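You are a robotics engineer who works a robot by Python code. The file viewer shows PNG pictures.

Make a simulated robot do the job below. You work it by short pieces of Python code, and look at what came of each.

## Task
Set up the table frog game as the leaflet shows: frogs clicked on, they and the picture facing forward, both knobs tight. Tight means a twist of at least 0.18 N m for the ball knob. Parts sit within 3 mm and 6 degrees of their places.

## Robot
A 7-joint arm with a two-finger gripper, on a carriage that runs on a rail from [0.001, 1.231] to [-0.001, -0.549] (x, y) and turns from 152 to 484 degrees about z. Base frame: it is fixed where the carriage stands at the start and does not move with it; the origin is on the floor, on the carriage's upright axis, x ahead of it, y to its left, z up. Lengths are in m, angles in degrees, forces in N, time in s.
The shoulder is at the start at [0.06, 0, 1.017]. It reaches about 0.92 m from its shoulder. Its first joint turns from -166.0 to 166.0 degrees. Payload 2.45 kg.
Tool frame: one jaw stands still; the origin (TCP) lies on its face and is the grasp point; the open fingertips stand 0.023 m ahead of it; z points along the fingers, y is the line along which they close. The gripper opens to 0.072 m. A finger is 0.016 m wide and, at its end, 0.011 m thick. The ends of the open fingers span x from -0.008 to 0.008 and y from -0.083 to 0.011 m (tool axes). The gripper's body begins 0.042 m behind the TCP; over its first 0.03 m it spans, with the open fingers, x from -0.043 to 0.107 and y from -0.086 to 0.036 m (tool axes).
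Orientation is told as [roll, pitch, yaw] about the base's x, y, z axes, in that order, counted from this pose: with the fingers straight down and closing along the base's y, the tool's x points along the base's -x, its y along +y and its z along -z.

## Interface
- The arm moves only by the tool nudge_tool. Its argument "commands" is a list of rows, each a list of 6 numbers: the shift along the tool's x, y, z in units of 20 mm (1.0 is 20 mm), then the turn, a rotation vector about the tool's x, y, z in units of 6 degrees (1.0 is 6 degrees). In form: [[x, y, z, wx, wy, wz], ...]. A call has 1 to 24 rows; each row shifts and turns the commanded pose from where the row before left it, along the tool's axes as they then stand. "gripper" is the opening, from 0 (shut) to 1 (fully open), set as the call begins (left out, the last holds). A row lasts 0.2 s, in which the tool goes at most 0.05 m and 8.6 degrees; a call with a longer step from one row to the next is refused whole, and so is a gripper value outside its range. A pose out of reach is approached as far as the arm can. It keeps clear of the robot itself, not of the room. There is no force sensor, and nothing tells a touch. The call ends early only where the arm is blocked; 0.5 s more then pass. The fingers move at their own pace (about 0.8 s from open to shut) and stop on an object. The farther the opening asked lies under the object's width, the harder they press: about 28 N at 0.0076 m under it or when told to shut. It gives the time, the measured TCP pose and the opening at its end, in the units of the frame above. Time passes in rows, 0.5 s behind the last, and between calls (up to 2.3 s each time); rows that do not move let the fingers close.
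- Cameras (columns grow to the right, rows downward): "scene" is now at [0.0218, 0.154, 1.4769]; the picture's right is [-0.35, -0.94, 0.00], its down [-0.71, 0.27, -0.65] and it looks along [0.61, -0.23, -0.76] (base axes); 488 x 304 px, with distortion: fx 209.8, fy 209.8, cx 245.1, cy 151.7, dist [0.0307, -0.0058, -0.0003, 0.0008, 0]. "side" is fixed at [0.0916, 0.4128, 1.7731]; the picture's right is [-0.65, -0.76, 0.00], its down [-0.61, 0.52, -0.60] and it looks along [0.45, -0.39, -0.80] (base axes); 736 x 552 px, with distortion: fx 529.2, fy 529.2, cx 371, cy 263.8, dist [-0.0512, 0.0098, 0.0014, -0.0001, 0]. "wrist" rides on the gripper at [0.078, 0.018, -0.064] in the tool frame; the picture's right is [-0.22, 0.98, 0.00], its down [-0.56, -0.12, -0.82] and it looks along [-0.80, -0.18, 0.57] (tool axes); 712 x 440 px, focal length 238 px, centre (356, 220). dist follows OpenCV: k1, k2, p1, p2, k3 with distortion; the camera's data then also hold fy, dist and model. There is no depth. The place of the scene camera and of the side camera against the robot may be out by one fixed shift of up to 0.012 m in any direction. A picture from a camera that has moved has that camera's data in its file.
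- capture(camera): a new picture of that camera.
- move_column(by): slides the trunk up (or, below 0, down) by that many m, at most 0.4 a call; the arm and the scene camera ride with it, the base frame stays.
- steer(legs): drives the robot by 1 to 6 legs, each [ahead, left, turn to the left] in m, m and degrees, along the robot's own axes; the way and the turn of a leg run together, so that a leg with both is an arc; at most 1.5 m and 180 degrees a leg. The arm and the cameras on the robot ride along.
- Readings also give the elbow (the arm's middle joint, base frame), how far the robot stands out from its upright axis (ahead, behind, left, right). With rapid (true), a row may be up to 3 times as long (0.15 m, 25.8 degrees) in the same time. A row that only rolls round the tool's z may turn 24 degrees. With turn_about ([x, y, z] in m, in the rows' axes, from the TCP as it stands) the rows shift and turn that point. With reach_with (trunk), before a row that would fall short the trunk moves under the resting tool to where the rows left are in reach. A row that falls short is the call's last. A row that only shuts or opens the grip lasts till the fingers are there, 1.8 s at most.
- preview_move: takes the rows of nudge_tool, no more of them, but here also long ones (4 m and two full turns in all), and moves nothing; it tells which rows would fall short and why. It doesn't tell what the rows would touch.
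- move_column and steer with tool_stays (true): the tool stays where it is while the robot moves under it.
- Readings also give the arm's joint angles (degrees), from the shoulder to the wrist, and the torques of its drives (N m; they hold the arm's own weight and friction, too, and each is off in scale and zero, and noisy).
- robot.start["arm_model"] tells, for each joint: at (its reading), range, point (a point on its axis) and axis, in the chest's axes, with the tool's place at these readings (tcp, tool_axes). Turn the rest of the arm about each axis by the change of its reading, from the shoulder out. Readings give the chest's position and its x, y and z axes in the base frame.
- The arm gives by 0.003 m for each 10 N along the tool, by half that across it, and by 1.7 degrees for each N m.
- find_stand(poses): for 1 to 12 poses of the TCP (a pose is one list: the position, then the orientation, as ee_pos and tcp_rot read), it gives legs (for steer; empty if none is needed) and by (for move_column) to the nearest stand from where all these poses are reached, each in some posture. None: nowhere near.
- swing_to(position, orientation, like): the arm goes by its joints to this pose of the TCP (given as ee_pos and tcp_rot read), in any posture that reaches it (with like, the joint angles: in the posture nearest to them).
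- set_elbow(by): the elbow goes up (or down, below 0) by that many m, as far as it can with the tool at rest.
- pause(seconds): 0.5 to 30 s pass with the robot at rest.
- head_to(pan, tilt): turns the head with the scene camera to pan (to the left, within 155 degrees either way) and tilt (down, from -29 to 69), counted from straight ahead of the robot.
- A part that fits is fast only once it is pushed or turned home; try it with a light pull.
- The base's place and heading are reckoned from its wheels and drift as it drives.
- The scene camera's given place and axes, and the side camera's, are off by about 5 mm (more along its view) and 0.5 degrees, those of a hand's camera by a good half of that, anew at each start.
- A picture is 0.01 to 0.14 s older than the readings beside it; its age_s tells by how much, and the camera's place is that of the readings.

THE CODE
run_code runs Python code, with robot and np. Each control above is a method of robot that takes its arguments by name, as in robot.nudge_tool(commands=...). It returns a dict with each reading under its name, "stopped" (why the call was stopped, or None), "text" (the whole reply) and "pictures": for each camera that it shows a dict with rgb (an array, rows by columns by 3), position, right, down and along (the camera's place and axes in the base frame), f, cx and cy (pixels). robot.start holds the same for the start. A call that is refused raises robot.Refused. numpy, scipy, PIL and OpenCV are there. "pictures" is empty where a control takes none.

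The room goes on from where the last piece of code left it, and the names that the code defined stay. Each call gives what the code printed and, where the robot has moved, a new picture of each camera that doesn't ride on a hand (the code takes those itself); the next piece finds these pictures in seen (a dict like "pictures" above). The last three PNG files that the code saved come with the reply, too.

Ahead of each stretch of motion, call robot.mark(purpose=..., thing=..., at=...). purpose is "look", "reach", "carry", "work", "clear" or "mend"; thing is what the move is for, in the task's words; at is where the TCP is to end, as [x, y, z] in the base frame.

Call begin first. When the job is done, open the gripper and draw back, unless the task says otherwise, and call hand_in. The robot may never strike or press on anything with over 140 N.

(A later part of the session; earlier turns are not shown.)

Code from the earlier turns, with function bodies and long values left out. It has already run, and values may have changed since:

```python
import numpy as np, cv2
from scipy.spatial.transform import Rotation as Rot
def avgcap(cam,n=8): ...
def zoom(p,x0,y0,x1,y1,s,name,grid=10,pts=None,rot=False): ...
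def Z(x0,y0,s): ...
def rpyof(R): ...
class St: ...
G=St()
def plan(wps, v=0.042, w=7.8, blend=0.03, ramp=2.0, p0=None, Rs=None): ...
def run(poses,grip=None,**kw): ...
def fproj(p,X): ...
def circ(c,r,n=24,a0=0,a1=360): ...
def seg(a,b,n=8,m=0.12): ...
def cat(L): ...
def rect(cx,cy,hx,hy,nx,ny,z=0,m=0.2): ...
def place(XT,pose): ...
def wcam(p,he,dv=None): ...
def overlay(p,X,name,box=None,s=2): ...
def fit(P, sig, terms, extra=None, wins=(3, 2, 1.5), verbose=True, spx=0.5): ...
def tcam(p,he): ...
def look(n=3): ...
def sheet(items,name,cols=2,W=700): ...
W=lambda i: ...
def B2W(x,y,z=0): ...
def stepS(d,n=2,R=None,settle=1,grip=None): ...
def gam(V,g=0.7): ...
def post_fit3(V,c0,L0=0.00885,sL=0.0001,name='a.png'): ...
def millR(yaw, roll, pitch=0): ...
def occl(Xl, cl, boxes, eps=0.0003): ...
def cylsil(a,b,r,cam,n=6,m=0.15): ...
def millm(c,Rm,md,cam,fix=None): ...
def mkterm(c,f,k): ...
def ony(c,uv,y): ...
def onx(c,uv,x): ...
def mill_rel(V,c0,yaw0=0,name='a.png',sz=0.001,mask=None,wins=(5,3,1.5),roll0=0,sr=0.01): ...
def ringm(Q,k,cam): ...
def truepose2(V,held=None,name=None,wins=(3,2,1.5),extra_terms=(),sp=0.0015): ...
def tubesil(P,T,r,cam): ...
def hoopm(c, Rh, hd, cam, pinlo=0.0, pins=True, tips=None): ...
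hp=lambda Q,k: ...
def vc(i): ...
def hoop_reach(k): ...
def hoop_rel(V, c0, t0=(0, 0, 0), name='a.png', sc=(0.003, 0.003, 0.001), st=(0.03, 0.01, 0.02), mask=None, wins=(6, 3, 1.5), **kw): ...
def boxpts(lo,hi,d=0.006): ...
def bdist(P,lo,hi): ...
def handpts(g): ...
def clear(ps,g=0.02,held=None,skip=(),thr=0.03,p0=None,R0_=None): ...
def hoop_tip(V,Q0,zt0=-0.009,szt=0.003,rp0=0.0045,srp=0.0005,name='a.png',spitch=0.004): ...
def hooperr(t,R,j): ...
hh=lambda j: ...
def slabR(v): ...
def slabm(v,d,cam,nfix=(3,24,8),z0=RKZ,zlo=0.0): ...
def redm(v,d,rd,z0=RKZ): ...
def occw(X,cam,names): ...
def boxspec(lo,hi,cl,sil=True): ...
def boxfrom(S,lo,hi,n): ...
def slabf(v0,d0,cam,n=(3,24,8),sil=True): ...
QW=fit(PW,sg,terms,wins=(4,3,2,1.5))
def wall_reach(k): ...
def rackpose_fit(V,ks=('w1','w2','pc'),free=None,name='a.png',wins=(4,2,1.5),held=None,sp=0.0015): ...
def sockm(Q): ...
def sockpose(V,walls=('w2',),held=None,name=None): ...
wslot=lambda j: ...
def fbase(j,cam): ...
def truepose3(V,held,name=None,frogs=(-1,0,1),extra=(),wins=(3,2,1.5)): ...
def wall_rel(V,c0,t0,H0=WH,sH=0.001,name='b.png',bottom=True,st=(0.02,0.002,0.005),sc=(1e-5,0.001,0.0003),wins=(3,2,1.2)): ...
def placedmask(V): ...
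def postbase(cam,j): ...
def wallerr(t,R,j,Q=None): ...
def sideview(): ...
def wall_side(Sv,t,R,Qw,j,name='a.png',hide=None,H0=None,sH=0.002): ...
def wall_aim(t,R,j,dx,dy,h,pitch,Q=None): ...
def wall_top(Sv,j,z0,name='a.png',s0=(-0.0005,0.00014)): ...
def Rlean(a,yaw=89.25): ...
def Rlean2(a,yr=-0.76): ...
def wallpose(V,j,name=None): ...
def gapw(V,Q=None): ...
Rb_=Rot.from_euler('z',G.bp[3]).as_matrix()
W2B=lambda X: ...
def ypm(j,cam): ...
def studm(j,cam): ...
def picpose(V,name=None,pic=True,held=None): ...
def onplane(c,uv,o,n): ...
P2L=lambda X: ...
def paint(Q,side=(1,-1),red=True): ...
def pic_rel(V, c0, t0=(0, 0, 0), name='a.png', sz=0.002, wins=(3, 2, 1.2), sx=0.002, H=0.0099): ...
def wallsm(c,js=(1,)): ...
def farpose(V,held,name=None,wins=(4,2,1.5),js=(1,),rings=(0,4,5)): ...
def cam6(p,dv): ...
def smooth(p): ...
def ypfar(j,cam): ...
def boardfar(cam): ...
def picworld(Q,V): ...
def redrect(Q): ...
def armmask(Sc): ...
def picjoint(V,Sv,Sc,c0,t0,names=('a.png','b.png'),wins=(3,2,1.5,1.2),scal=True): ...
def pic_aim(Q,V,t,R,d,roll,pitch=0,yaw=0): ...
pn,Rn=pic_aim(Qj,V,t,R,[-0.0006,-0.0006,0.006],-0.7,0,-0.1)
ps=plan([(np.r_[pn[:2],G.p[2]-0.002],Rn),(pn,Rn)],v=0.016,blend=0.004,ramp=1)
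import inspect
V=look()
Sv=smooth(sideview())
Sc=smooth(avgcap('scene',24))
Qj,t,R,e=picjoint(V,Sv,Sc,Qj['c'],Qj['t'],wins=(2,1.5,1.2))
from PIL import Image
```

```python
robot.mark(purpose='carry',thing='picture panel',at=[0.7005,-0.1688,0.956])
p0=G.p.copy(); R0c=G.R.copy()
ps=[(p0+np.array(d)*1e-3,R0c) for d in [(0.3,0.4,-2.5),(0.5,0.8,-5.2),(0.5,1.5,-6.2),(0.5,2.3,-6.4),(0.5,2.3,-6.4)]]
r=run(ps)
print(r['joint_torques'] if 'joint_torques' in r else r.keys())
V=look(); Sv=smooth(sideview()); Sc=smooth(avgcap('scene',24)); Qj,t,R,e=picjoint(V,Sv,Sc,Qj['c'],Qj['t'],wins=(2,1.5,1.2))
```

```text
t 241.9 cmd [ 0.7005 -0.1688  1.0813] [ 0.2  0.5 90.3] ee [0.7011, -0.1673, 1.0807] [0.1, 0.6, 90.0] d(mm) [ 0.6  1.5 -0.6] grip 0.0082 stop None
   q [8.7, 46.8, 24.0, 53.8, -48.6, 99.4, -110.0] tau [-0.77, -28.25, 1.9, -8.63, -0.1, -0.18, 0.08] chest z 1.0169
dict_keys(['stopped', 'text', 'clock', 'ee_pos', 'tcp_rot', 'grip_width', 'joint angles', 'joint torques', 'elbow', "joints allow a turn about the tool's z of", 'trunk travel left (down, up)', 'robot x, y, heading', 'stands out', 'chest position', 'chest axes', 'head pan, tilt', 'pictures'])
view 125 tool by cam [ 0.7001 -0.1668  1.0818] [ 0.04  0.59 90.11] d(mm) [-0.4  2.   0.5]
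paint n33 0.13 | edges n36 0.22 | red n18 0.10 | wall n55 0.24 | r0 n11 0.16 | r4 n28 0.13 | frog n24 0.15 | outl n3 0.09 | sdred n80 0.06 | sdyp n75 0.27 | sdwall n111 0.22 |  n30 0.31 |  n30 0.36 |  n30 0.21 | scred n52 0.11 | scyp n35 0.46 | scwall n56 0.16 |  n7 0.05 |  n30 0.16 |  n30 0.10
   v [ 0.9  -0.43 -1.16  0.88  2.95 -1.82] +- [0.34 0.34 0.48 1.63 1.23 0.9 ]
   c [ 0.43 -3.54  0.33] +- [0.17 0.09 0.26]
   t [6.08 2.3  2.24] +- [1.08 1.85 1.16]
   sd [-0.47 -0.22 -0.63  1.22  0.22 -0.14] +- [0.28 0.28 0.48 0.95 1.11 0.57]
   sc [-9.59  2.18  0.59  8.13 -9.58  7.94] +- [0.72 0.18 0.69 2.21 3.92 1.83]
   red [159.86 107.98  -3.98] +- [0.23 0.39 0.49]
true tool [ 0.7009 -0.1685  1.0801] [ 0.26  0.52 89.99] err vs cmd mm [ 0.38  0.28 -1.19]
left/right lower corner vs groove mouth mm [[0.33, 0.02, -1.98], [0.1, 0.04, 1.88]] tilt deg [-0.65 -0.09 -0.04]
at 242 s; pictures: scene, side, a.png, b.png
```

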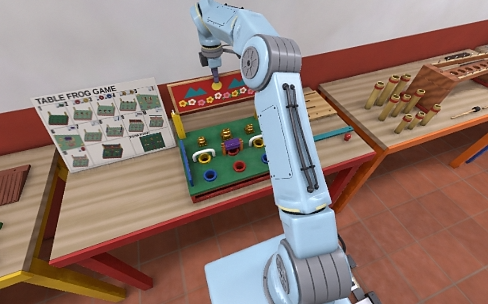

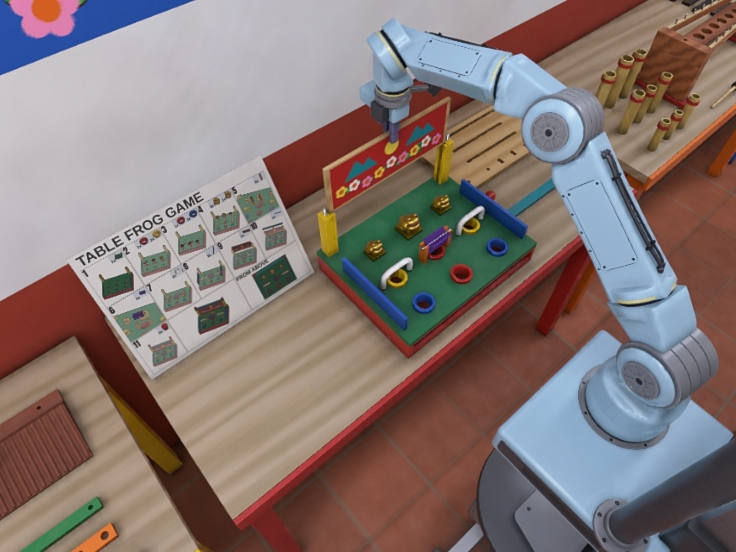

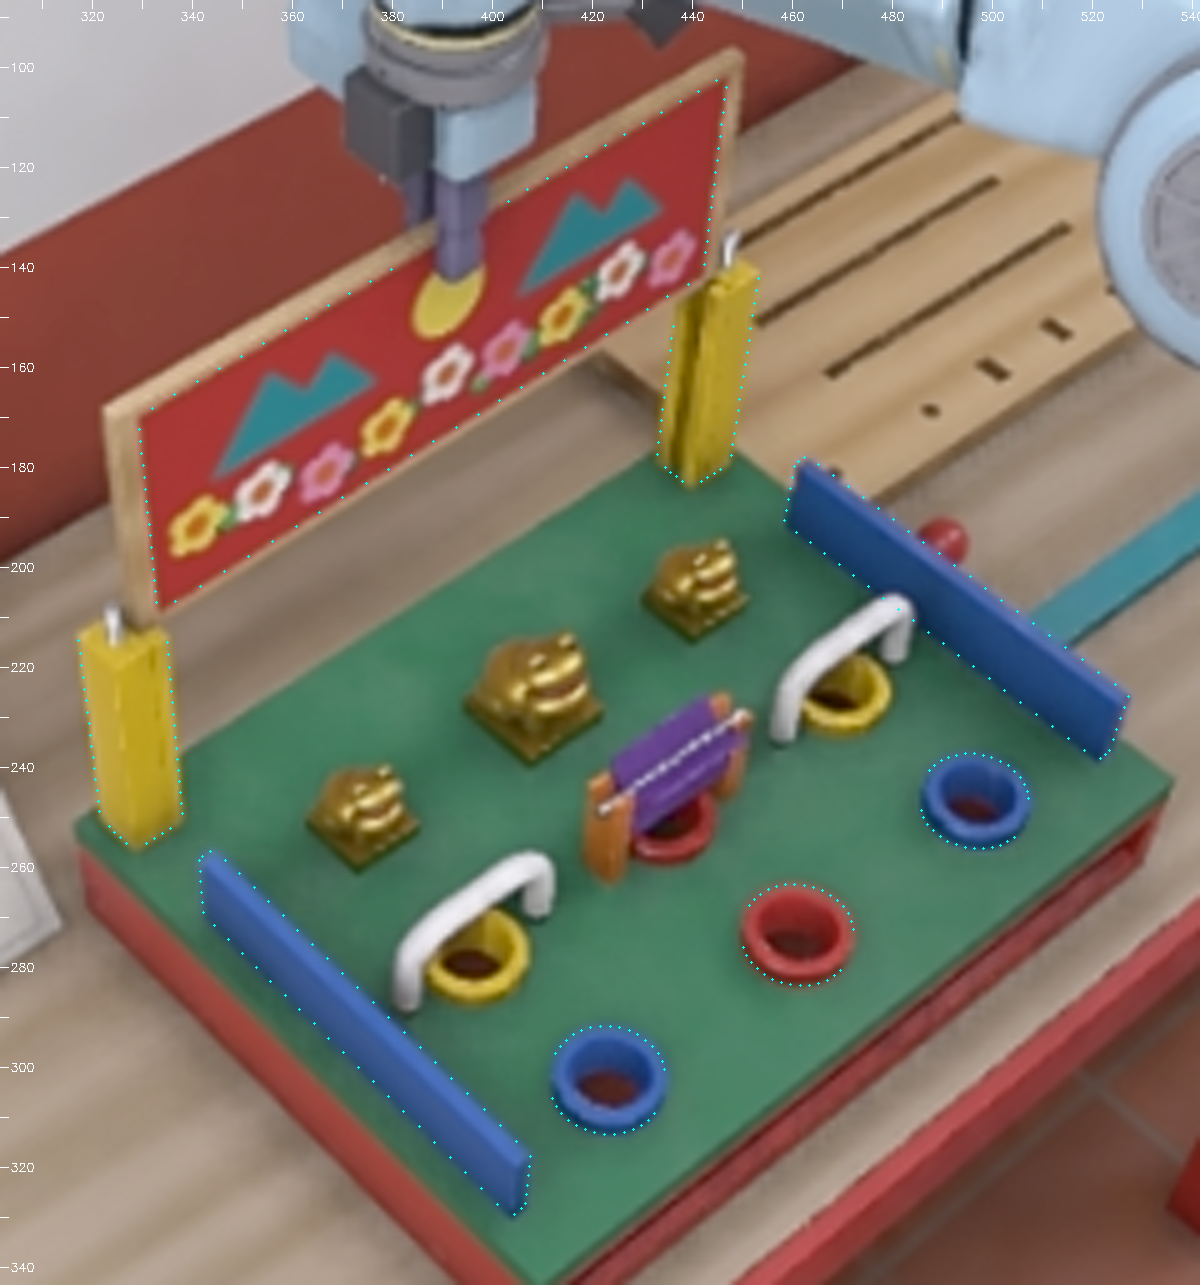

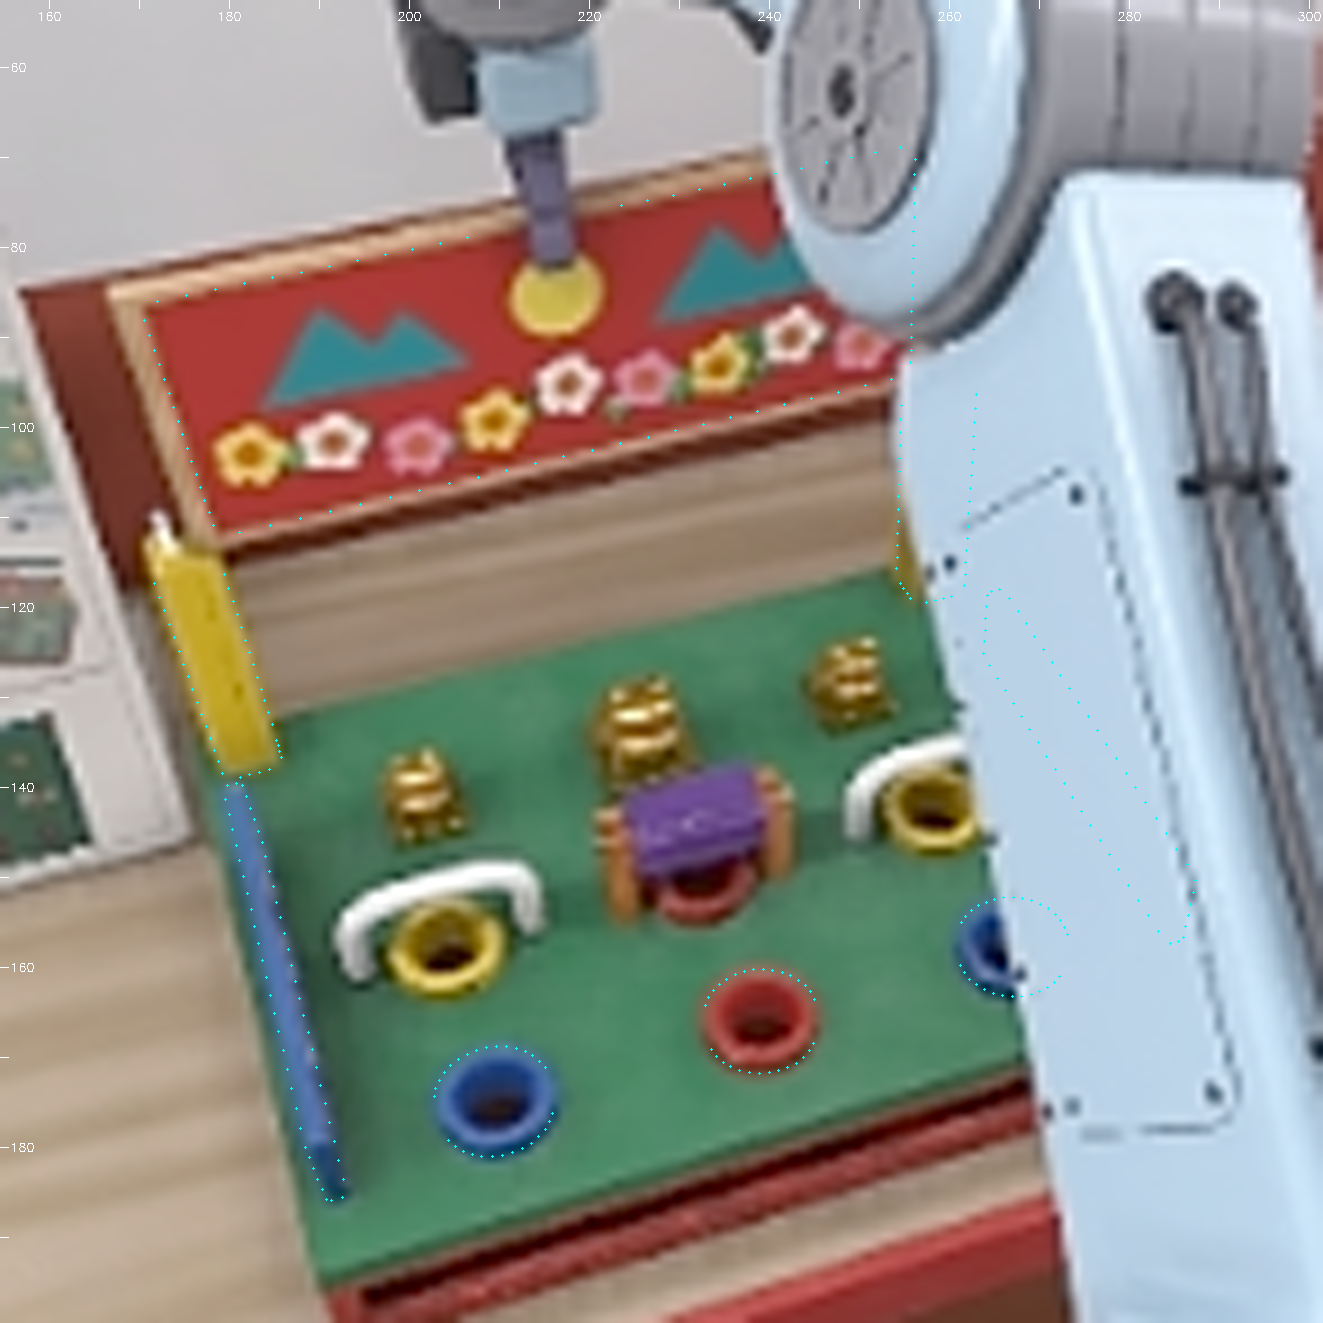

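```python
p0=G.p.copy(); R0c=G.R.copy()
ps=[(p0+np.array(d)*1e-3,R0c) for d in [(-0.05,0.25,-1.8),(-0.1,0.25,-3.8),(-0.1,0.1,-6.0),(-0.1,0.1,-6.0)]]
r=run(ps)
V=look(); Sv=smooth(sideview()); Sc=smooth(avgcap('scene',24)); Qj,t,R,e=picjoint(V,Sv,Sc,Qj['c'],Qj['t'],names=None,wins=(2,1.5,1.2))
```

```text
t 242.8 cmd [ 0.7004 -0.1687  1.0753] [ 0.2  0.5 90.3] ee [0.7006, -0.1683, 1.0761] [0.1, 0.6, 90.0] d(mm) [0.2 0.4 0.8] grip 0.0082 stop None
   q [8.9, 46.8, 24.2, 54.9, -48.1, 97.9, -109.1] tau [-0.43, -28.47, 2.51, -8.29, 0.09, -0.12, 0.1] chest z 1.0169
view 126 tool by cam [ 0.6988 -0.1665  1.0747] [ 0.07  0.66 90.04] d(mm) [-1.7  2.2 -0.6]
paint n33 0.14 | edges n36 0.20 | red n18 0.09 | wall n54 0.26 | r0 n14 0.23 | r4 n27 0.15 | frog n21 0.10 | outl n3 0.20 | sdred n80 0.06 | sdyp n74 0.33 | sdwall n111 0.20 |  n30 0.26 |  n30 0.20 |  n30 0.24 | scred n54 0.14 | scyp n37 0.48 | scwall n56 0.16 |  n8 0.09 |  n30 0.15 |  n30 0.12
   v [ 1.08  0.14 -1.35  0.62  2.61 -1.46] +- [0.34 0.34 0.48 1.64 1.23 0.89]
   c [ 0.52 -3.52  0.21] +- [0.17 0.09 0.26]
   t [6.81 1.04 2.44] +- [1.09 1.86 1.16]
   sd [-0.46 -0.12 -0.27  1.47 -1.12 -0.41] +- [0.28 0.28 0.47 0.95 1.1  0.56]
   sc [-9.98  2.38  0.92  8.49 -7.36  8.85] +- [0.72 0.17 0.69 2.15 4.02 1.75]
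   red [159.88 107.9   -3.83] +- [0.23 0.4  0.5 ]
true tool [ 0.7004 -0.1681  1.074 ] [ 0.25  0.56 89.99] err vs cmd mm [-0.01  0.54 -1.27]
left/right lower corner vs groove mouth mm [[-0.03, 0.35, -7.85], [-0.36, 0.37, -4.16]] tilt deg [-0.62 -0.14 -0.05]
at 243 s; pictures: scene, side
```

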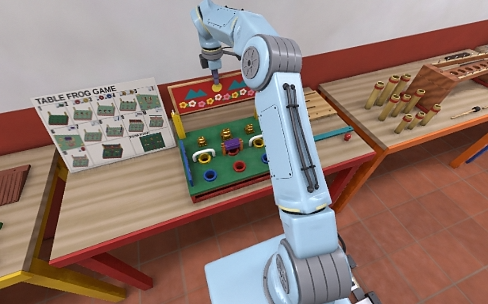

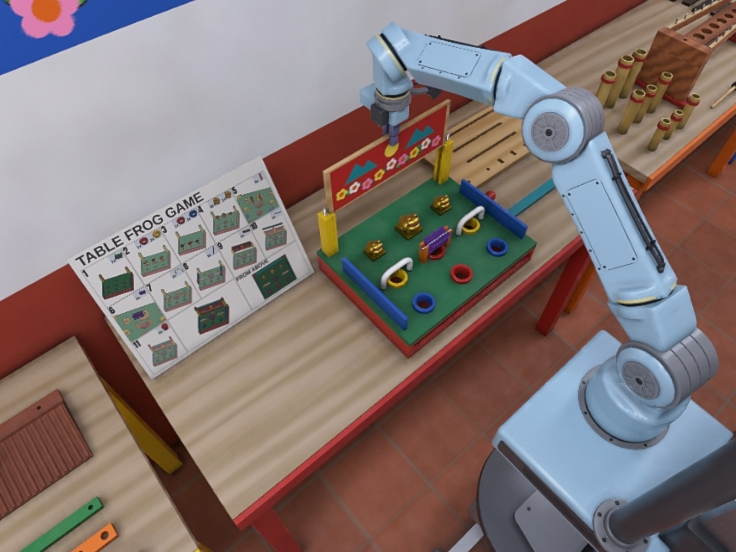

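```python
p1,R1=pic_aim(Qj,V,t,R,[0,0.0001,-0.016],0,0,0)
p2=p1+[0,0,-0.030]
print(p1,rpyof(R1))
ps=plan([(p1,R1),(p2,R1)],v=0.008,blend=0.002,ramp=1.0); print(len(ps))
r=run(ps)
V=look(); Sv=smooth(sideview()); Sc=smooth(avgcap('scene',24)); Qj,t,R,e=picjoint(V,Sv,Sc,Qj['c'],Qj['t'],names=None,wins=(2,1.5,1.2))
```

```text
[ 0.70093696 -0.17030471  1.06530859] [ 0.30477952 -0.16786786 90.32850697]
7
t 244.6 cmd [ 0.7009 -0.1703  1.0353] [ 0.3 -0.2 90.3] ee [0.7013, -0.1695, 1.0344] [0.5, 0.1, 90.0] d(mm) [ 0.4  0.8 -0.9] grip 0.0082 stop None
   q [10.1, 48.3, 24.9, 59.5, -45.7, 90.9, -105.4] tau [-0.34, -27.89, 2.44, -8.06, 0.01, -0.18, 0.12] chest z 1.0169
view 127 tool by cam [ 0.701  -0.1691  1.0354] [ 0.23 -0.01 90.05] d(mm) [0.  1.2 0.1]
paint n33 0.13 | edges n32 0.30 | red n18 0.07 | wall n52 0.22 | r0 n13 0.14 | r4 n28 0.09 | frog n21 0.19 | outl n3 0.10 | sdred n76 0.07 | sdyp n68 0.44 | sdwall n111 0.22 |  n30 0.27 |  n30 0.22 |  n30 0.20 | scred n59 0.07 | scyp n39 0.30 | scwall n56 0.20 |  n11 0.12 |  n30 0.12 |  n30 0.10
   v [ 0.48  0.5  -0.91  0.12  2.84 -1.41] +- [0.29 0.3  0.46 1.66 1.2  0.84]
   c [ 0.59 -3.48  0.17] +- [0.18 0.1  0.29]
   t [ 7.26 -0.57  1.8 ] +- [1.08 2.02 1.21]
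   sd [-0.43 -0.14 -0.51  0.93 -0.1  -0.4 ] +- [0.28 0.28 0.48 0.97 1.12 0.61]
   sc [-10.6    2.37   1.38   5.61  -6.26   7.23] +- [0.64 0.16 0.62 2.04 3.32 1.39]
   red [159.91 108.21  -3.6 ] +- [0.24 0.4  0.5 ]
true tool [ 0.701  -0.1696  1.0341] [ 0.52 -0.   90.  ] err vs cmd mm [ 0.06  0.72 -1.18]
left/right lower corner vs groove mouth mm [[-0.17, 0.28, -45.77], [-0.2, 0.28, -45.99]] tilt deg [ 0.04  0.1  -0.01]
at 245 s; pictures: scene, side
```

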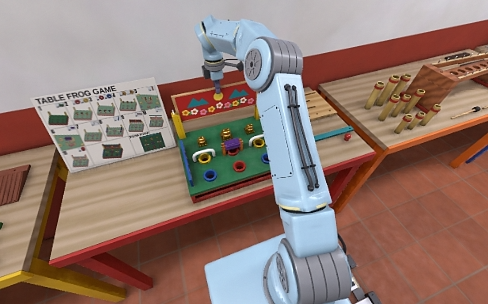

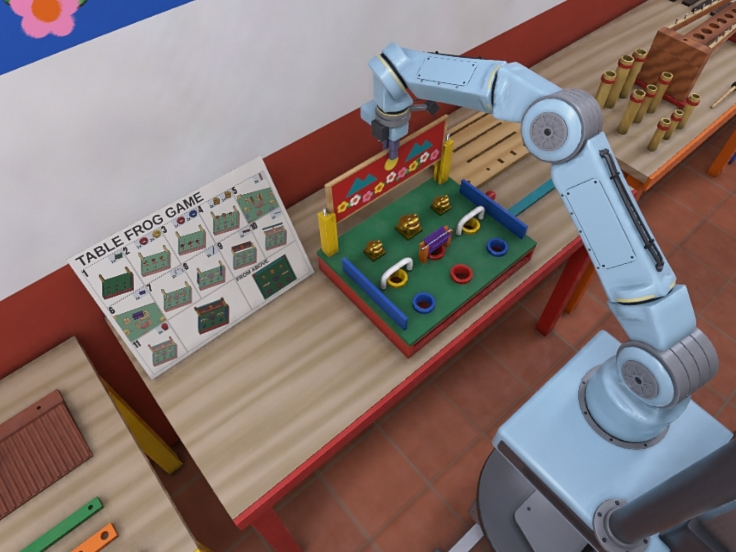

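```python
p0=G.p.copy(); R1=G.R.copy()
ps=plan([(p0+[0.0001,-0.0002,-0.076],R1)],v=0.016,ramp=1.5)+[(p0+[0.0001,-0.0002,-0.0785],R1),(p0+[0.0001,-0.0002,-0.0802],R1)]
clear(ps,0.009)
r=run(ps)
V=look(); Sv=smooth(sideview()); Sc=smooth(avgcap('scene',24)); Qj,t,R,e=picjoint(V,Sv,Sc,Qj['c'],Qj['t'],wins=(2,1.5,1.2))
Image.fromarray(np.clip(V['rgb'],0,255).astype(np.uint8)).save('w.png')
```

```text
clear: 
t 246.7 cmd [ 0.701  -0.1705  0.9551] [ 0.3 -0.2 90.3] ee [0.7017, -0.1698, 0.9559] [0.5, 0.1, 89.9] d(mm) [0.7 0.7 0.8] grip 0.0082 stop None
   q [11.1, 52.1, 24.9, 66.6, -43.4, 78.0, -98.3] tau [-1.02, -27.65, 2.81, -8.12, 0.01, -0.13, 0.12] chest z 1.0169
view 128 tool by cam [ 0.701  -0.17    0.9555] [ 0.29 -0.01 90.16] d(mm) [-0.1  0.5  0.4]
paint n32 0.16 | edges n34 0.28 | red n18 0.10 | wall n53 0.14 | r0 n18 0.13 | r4 n19 0.15 | frog n20 0.10 | outl n3 0.11 | sdred n79 0.10 | sdyp n54 0.29 | sdwall n111 0.23 |  n30 0.24 |  n30 0.20 |  n30 0.23 | scred n58 0.11 | scyp n12 0.34 | scwall n56 0.29 |  n11 0.28 |  n30 0.13 |  n30 0.08
   v [-0.54 -0.5   0.44  1.43 -1.19 -3.48] +- [0.2  0.24 0.37 1.59 1.06 0.77]
   c [ 0.93 -3.33 -0.06] +- [0.19 0.1  0.29]
   t [ 7.84 -2.69 -0.91] +- [1.09 2.36 1.25]
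   sd [-0.58  0.33  0.07  1.56 -0.28 -0.28] +- [0.28 0.27 0.48 0.99 1.13 0.63]
   sc [-12.11  -0.25   2.52  -0.95  -2.16 -10.5 ] +- [0.92 0.22 0.95 3.19 2.94 2.23]
   red [159.09 108.66  -3.78] +- [0.24 0.38 0.53]
true tool [ 0.7001 -0.1711  0.956 ] [ 0.31 -0.08 89.89] err vs cmd mm [-0.9  -0.58  0.86]
left/right lower corner vs groove mouth mm [[-0.77, -1.14, -123.1], [-0.56, -1.14, -124.48]] tilt deg [ 0.23 -0.14  0.04]
at 247 s; pictures: scene, side, a.png, b.png, w.png
```

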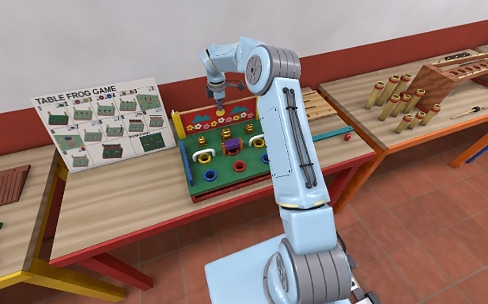

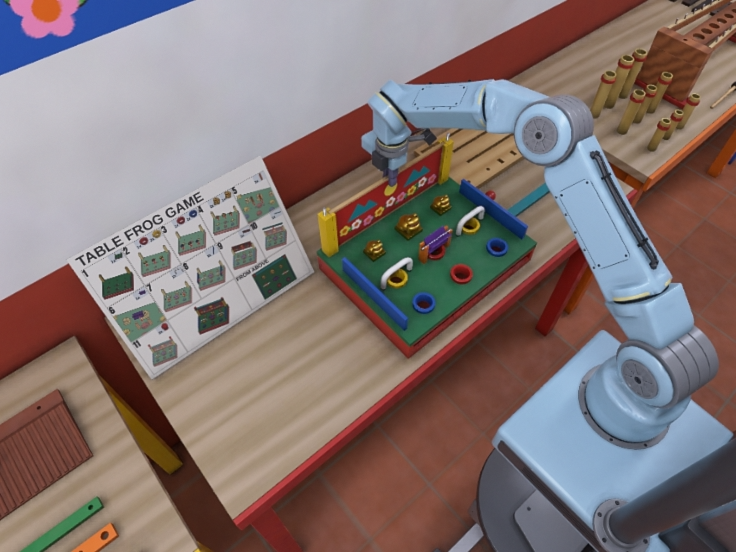

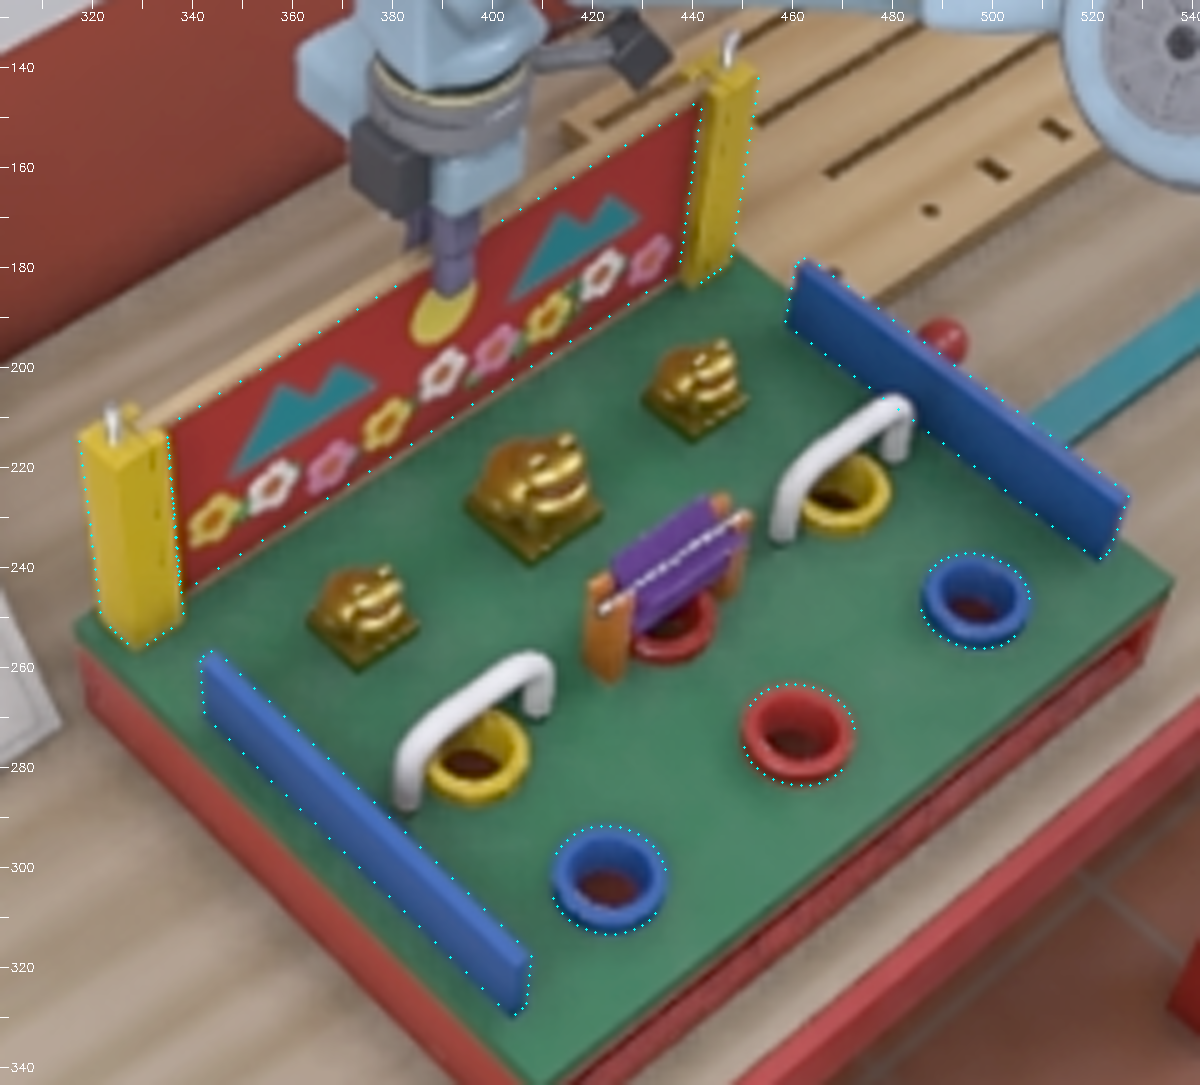

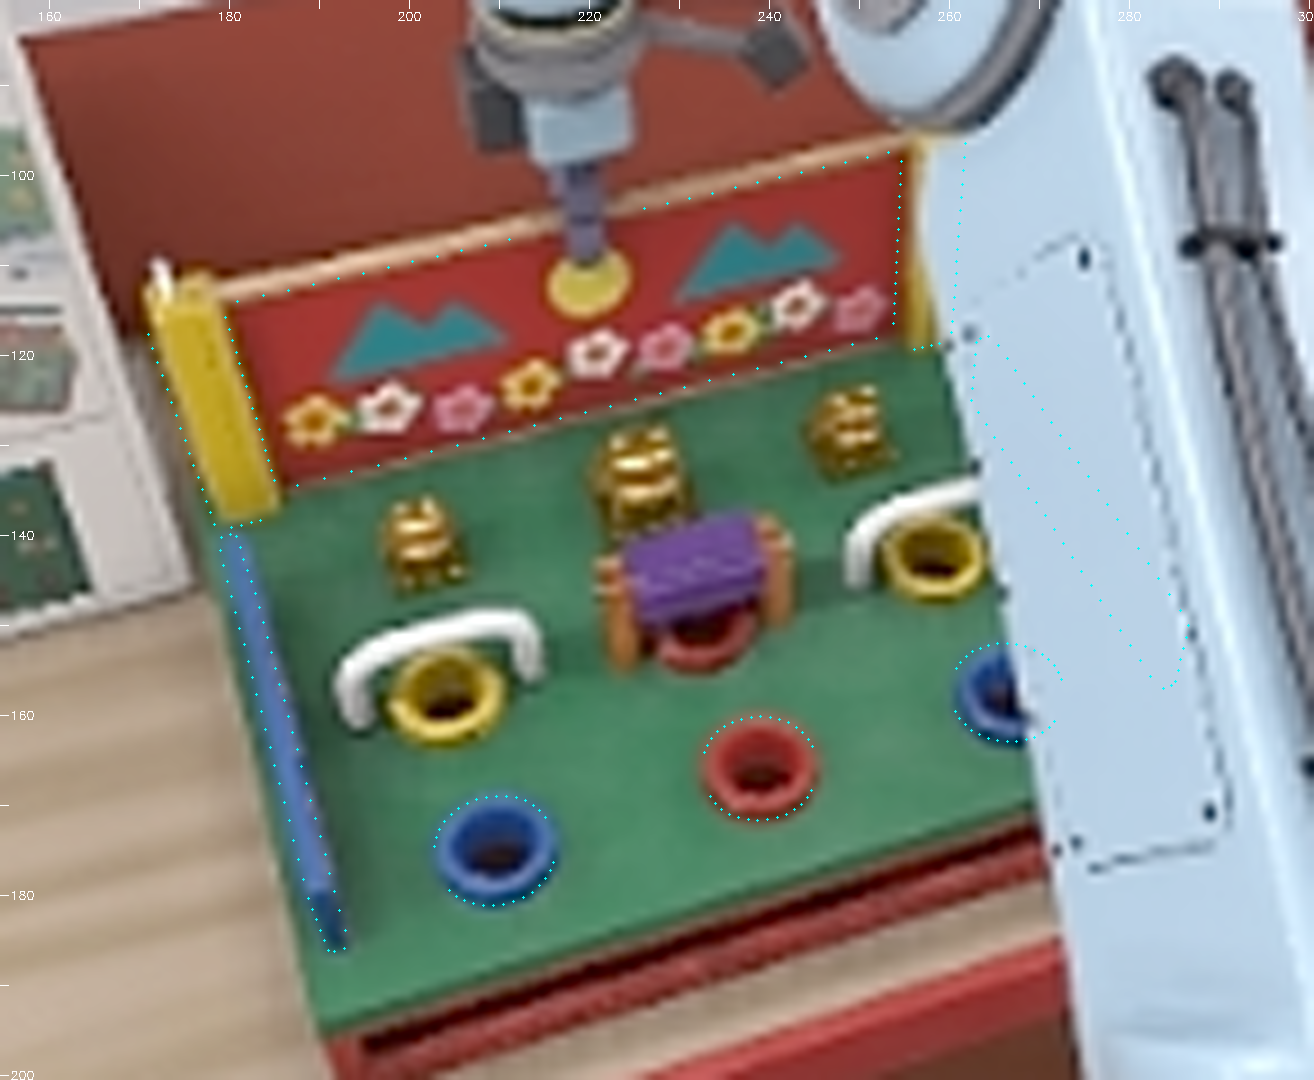

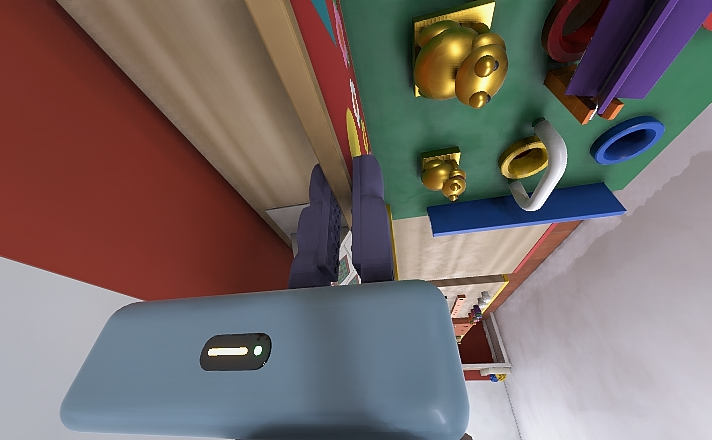

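```python
r=stepS([0,0,-0.0016],n=1,settle=1)
V=look(); Sv=smooth(sideview()); Sc=smooth(avgcap('scene',24)); Qj,t,R,e=picjoint(V,Sv,Sc,Qj['c'],Qj['t'],names=None,wins=(2,1.5,1.2))
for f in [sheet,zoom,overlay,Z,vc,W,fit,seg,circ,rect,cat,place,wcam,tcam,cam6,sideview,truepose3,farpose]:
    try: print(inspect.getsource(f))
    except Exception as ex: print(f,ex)
```

```text
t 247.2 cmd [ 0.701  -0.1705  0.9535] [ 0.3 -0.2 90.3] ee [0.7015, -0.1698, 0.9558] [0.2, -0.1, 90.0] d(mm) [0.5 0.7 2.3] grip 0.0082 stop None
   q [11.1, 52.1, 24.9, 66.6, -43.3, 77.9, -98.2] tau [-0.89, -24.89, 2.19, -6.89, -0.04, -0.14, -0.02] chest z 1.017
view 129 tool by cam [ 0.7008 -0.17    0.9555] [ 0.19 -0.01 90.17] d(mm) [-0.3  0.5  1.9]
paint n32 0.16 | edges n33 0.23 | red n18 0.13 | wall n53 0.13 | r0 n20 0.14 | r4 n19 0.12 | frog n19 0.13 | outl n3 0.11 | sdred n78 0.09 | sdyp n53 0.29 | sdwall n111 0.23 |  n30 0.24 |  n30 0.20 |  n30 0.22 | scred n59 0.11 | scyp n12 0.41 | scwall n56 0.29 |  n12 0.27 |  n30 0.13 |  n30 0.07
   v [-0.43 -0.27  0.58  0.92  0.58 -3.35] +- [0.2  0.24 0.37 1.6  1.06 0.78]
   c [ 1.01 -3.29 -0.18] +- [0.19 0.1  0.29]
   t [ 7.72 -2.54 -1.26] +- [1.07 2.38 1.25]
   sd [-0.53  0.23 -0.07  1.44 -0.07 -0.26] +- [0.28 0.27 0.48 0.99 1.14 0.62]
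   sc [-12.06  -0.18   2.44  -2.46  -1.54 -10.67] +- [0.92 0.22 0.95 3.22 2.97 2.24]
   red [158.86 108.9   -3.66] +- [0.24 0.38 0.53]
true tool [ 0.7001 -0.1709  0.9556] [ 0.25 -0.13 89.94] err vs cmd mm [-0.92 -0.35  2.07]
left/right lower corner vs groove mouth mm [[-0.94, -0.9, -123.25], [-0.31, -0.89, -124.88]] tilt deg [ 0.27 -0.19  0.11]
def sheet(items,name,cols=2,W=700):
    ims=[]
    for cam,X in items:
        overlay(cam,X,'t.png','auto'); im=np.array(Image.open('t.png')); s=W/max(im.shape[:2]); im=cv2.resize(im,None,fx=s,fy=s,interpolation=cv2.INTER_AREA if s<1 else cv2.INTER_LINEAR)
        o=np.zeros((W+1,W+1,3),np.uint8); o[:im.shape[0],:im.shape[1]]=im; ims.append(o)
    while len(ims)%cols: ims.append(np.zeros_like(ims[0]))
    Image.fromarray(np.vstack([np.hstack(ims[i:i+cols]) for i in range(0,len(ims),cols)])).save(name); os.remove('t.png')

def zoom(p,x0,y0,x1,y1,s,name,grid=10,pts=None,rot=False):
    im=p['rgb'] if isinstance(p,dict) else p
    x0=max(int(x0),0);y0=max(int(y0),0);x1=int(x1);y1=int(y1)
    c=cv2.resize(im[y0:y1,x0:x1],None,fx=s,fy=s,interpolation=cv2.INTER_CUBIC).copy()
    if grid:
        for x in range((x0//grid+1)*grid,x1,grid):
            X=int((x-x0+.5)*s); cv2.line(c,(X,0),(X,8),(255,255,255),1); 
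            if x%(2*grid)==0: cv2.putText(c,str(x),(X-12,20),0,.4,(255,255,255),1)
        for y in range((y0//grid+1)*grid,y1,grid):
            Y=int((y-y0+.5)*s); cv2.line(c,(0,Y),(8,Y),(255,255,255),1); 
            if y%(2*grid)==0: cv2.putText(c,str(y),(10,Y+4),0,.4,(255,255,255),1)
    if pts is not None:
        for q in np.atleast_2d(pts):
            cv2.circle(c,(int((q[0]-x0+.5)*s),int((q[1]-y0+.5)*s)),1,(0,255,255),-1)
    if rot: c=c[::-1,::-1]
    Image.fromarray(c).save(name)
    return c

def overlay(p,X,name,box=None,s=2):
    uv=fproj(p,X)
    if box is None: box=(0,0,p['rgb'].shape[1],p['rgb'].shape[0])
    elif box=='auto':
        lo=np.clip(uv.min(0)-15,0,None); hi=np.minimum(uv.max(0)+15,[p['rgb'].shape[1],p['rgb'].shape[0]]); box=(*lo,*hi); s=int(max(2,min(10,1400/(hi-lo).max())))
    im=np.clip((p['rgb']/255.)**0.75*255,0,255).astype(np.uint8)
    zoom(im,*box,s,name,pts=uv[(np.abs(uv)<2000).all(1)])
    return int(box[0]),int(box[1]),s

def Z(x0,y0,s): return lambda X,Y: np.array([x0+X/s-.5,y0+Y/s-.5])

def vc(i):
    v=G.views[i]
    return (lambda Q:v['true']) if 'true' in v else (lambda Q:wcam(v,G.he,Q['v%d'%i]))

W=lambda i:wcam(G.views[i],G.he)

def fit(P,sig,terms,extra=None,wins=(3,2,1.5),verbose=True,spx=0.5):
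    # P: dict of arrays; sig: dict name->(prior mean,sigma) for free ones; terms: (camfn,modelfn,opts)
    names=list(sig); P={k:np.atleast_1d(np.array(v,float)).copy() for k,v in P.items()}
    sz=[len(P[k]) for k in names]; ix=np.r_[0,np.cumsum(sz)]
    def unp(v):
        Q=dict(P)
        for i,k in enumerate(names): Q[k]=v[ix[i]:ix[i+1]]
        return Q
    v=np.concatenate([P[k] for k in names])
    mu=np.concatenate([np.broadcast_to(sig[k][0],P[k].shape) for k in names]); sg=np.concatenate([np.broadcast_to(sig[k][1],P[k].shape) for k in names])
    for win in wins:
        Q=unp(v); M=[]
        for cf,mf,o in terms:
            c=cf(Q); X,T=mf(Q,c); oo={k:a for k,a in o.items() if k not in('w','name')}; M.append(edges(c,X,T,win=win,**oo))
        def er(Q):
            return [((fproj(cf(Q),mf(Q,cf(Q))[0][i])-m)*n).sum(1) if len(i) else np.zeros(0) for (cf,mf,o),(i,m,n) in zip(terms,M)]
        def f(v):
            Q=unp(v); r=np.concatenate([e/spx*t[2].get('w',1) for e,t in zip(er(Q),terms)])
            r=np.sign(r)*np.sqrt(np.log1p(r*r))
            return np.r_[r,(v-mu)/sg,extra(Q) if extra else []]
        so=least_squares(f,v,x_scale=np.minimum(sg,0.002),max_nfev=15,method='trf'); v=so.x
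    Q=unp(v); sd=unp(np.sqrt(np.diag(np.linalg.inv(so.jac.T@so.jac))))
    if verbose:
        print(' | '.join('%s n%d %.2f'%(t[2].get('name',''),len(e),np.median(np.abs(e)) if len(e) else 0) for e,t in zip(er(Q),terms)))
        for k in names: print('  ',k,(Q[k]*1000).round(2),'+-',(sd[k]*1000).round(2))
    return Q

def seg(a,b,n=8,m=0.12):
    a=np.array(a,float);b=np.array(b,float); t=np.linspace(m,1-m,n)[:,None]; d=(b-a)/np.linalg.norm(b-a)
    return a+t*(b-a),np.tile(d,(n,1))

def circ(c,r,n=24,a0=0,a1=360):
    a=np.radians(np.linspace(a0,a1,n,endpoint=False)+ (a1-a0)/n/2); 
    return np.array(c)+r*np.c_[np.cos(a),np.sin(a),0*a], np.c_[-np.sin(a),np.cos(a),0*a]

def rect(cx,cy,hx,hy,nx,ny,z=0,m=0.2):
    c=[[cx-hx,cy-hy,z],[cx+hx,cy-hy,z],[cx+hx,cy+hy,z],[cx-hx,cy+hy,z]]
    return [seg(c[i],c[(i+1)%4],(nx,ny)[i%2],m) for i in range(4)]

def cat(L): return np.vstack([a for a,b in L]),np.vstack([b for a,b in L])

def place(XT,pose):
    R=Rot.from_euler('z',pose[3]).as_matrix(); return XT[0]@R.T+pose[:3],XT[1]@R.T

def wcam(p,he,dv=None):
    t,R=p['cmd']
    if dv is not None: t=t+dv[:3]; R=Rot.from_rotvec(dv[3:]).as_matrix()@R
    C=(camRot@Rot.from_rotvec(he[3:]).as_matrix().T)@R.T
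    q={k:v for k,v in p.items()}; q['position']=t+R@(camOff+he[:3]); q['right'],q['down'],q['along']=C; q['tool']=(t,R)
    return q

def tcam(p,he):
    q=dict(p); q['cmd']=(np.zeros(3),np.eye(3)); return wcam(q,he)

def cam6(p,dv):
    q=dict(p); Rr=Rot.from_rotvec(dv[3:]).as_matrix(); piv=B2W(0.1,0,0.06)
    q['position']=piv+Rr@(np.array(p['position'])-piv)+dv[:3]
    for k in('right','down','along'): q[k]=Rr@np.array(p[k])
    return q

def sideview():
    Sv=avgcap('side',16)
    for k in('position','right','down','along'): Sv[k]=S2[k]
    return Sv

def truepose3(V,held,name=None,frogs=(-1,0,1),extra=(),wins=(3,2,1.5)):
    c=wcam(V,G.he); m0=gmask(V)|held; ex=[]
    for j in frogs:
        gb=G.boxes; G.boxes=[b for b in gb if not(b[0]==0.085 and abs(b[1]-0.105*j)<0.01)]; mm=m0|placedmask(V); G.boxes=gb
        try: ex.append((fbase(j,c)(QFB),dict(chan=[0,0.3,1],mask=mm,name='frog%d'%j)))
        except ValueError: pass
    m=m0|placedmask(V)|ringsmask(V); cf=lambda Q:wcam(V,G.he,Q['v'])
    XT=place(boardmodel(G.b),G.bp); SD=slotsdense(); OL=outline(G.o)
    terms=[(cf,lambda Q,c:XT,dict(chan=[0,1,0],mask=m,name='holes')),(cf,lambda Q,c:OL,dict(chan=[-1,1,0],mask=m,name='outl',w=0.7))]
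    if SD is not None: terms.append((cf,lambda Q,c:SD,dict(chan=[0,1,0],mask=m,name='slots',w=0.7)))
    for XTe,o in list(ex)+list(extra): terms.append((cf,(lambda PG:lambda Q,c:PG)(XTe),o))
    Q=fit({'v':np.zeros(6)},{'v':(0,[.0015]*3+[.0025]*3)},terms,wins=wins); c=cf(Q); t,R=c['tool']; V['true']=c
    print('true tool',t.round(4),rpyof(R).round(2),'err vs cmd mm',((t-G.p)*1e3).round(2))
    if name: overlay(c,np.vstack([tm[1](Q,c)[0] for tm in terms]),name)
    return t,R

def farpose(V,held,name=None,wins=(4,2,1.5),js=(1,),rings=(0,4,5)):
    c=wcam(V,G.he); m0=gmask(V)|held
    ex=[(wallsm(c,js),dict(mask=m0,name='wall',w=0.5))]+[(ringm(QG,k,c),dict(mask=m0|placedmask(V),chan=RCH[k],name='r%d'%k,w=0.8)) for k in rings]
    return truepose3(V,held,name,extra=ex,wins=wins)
at 247 s; pictures: scene, side
```

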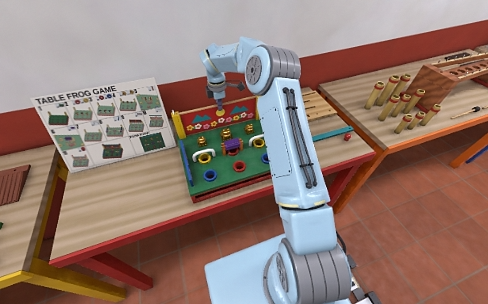

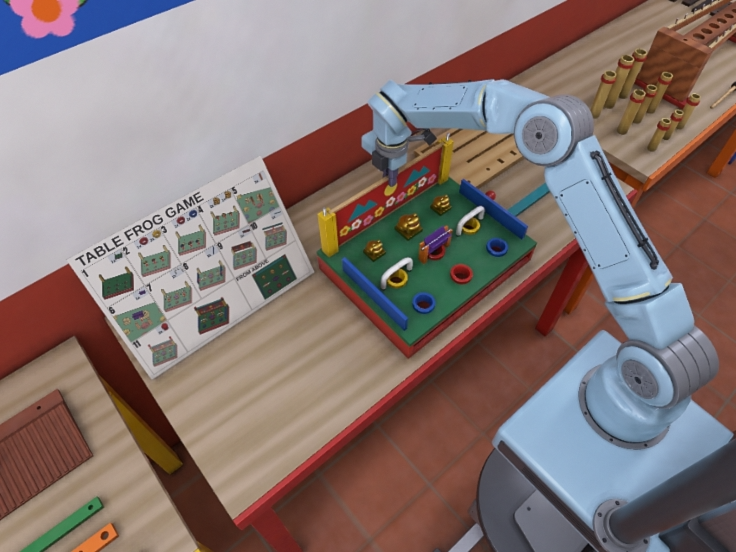

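```python
def camof(i):
    v=G.views[i]
    if 'true' in v: return v['true']
    try: return vc(i)(QW)
    except Exception: return W(i)
Xb=np.array([[0.545,-0.404,0.769],[0.5414,-0.7685,0.769],[0.543,-0.586,0.769],[0.6107,-0.4431,0.78],[0.4906,-0.7112,0.78]])
for i in range(len(G.views)):
    c=camof(i); uv=fproj(c,Xb); dep=(Xb-c['position'])@np.array(c['along'])
    ok=(uv[:,0]>5)&(uv[:,0]<707)&(uv[:,1]>5)&(uv[:,1]<435)&(dep>0.02)
    if ok.any() and np.linalg.norm(Xb[2]-c['position'])<0.42: print(i,'true' in G.views[i],np.round(c['position'],3),[(tuple(u.round().astype(int).tolist()),round(float(d),2)) if o else None for u,d,o in zip(uv,dep,ok)])
```

```text
11 False [ 0.471 -0.243  0.934] [((172, 123), 0.18), None, None, ((190, 196), 0.24), None]
12 False [ 0.47  -0.243  0.922] [((167, 132), 0.18), None, None, ((187, 204), 0.23), None]
13 False [ 0.472 -0.242  0.921] [((164, 133), 0.18), None, None, ((184, 206), 0.23), None]
14 False [ 0.473 -0.24   0.922] [((160, 132), 0.17), None, None, ((181, 206), 0.23), None]
16 False [ 0.386 -0.244  0.934] [((241, 195), 0.25), None, ((103, 217), 0.28), ((243, 239), 0.3), None]
17 False [ 0.386 -0.242  0.919] [((235, 206), 0.24), None, ((94, 227), 0.27), ((238, 249), 0.3), None]
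28 True [ 0.558 -0.24   0.93 ] [None, None, None, ((86, 124), 0.16), None]
29 True [ 0.558 -0.239  0.927] [None, None, None, ((84, 126), 0.16), None]
30 True [ 0.558 -0.239  0.922] [None, None, None, ((78, 130), 0.16), None]
31 True [ 0.558 -0.239  0.918] [None, None, None, ((74, 134), 0.16), None]
32 True [ 0.558 -0.239  0.918] [None, None, None, ((74, 133), 0.16), None]
33 True [ 0.558 -0.239  0.918] [None, None, None, ((74, 134), 0.16), None]
34 True [ 0.558 -0.239  0.918] [None, None, None, ((74, 134), 0.16), None]
35 True [ 0.558 -0.239  0.921] [None, None, None, ((78, 131), 0.16), None]
36 True [ 0.558 -0.239  0.92 ] [None, None, None, ((76, 133), 0.16), None]
37 True [ 0.558 -0.239  0.919] [None, None, None, ((76, 133), 0.16), None]
38 True [ 0.558 -0.239  0.919] [None, None, None, ((75, 133), 0.16), None]
39 True [ 0.558 -0.239  0.918] [None, None, None, ((75, 133), 0.16), None]
40 True [ 0.558 -0.239  0.918] [None, None, None, ((74, 133), 0.16), None]
41 True [ 0.558 -0.239  0.917] [None, None, None, ((74, 134), 0.16), None]
42 True [ 0.558 -0.239  0.919] [None, None, None, ((75, 133), 0.16), None]
43 True [ 0.558 -0.239  0.919] [None, None, None, ((75, 133), 0.16), None]
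44 True [ 0.557 -0.239  0.923] [None, None, None, ((80, 130), 0.16), None]
45 True [ 0.558 -0.239  0.923] [None, None, None, ((80, 130), 0.16), None]
46 True [ 0.558 -0.239  0.921] [None, None, None, ((80, 129), 0.16), None]
47 True [ 0.558 -0.239  0.921] [None, None, None, ((80, 130), 0.16), None]
48 True [ 0.558 -0.239  0.922] [None, None, None, ((79, 130), 0.16), None]
63 True [ 0.518 -0.501  1.027] [None, ((72, 38), 0.21), None, ((445, 34), 0.2), None]
78 False [ 0.378 -0.58   0.859] [((249, 273), 0.23), None, None, ((154, 277), 0.21), None]
79 False [ 0.383 -0.58   0.853] [((252, 277), 0.23), None, None, ((156, 283), 0.21), None]
83 False [ 0.653 -0.555  0.911] [((539, 158), 0.18), None, None, ((457, 142), 0.16), None]
84 False [ 0.657 -0.554  0.906] [((549, 159), 0.18), None, None, ((466, 144), 0.15), None]
91 False [ 0.65  -0.787  0.911] [((480, 273), 0.37), None, ((518, 199), 0.22), ((438, 274), 0.34), None]
92 False [ 0.654 -0.784  0.907] [((484, 275), 0.36), None, ((526, 200), 0.22), ((442, 276), 0.34), None]
98 True [ 0.709 -0.674  0.891] [((564, 246), 0.25), None, None, ((511, 245), 0.23), None]
99 True [ 0.713 -0.674  0.892] [((568, 246), 0.25), None, None, ((516, 244), 0.23), None]
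108 True [ 0.809 -0.515  0.926] [None, ((195, 278), 0.33), ((10, 192), 0.18), None, ((117, 279), 0.28)]
109 True [ 0.809 -0.513  0.892] [None, ((189, 303), 0.31), None, None, ((104, 309), 0.26)]
110 True [ 0.801 -0.513  0.894] [None, ((195, 302), 0.31), None, None, ((111, 307), 0.26)]
111 True [ 0.464 -0.33   0.968] [((290, 86), 0.19), None, ((111, 130), 0.23), ((282, 165), 0.25), None]
112 True [ 0.462 -0.331  0.954] [((287, 92), 0.18), None, ((101, 136), 0.22), ((279, 171), 0.24), None]
113 True [ 0.462 -0.332  0.954] [((287, 91), 0.18), None, ((99, 134), 0.21), ((279, 170), 0.24), None]
114 True [ 0.461 -0.332  0.95 ] [((286, 95), 0.18), None, ((97, 138), 0.21), ((278, 174), 0.24), None]
115 True [ 0.462 -0.331  0.947] [((286, 98), 0.18), None, ((96, 141), 0.21), ((278, 177), 0.23), None]
116 True [ 0.463 -0.332  0.939] [((285, 104), 0.18), None, ((91, 147), 0.21), ((277, 184), 0.23), None]
117 True [ 0.782 -0.677  0.985] [((677, 207), 0.25), None, None, ((623, 189), 0.24), None]
118 True [ 0.791 -0.675  0.952] [((707, 234), 0.23), None, None, ((650, 216), 0.21), None]
119 True [ 0.79  -0.675  0.952] [((697, 233), 0.23), None, None, ((642, 216), 0.22), None]
120 True [ 0.779 -0.675  0.967] [((678, 222), 0.24), None, None, ((624, 204), 0.23), None]
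121 False [ 0.635 -0.616  1.164] [((442, 82), 0.38), None, None, ((399, 69), 0.35), None]
at 247 s; pictures: none, as the robot has not moved
```

```python
def gm(im,g=0.75): return np.clip((np.asarray(im)/255.)**g*255,0,255).astype(np.uint8)
def mont(ids,name,cols=2):
    ims=[gm(G.views[i]['rgb']).copy() for i in ids]
    for im,i in zip(ims,ids): cv2.putText(im,str(i),(10,430),0,1,(255,255,0),2)
    Image.fromarray(np.vstack([np.hstack(ims[k:k+cols]) for k in range(0,len(ims),cols)])).save(name)
mont([63,78,83,91,108,111],'a.png'); mont([117,121,98,116],'b.png')
```

```text
at 247 s; pictures: a.png, b.png
```

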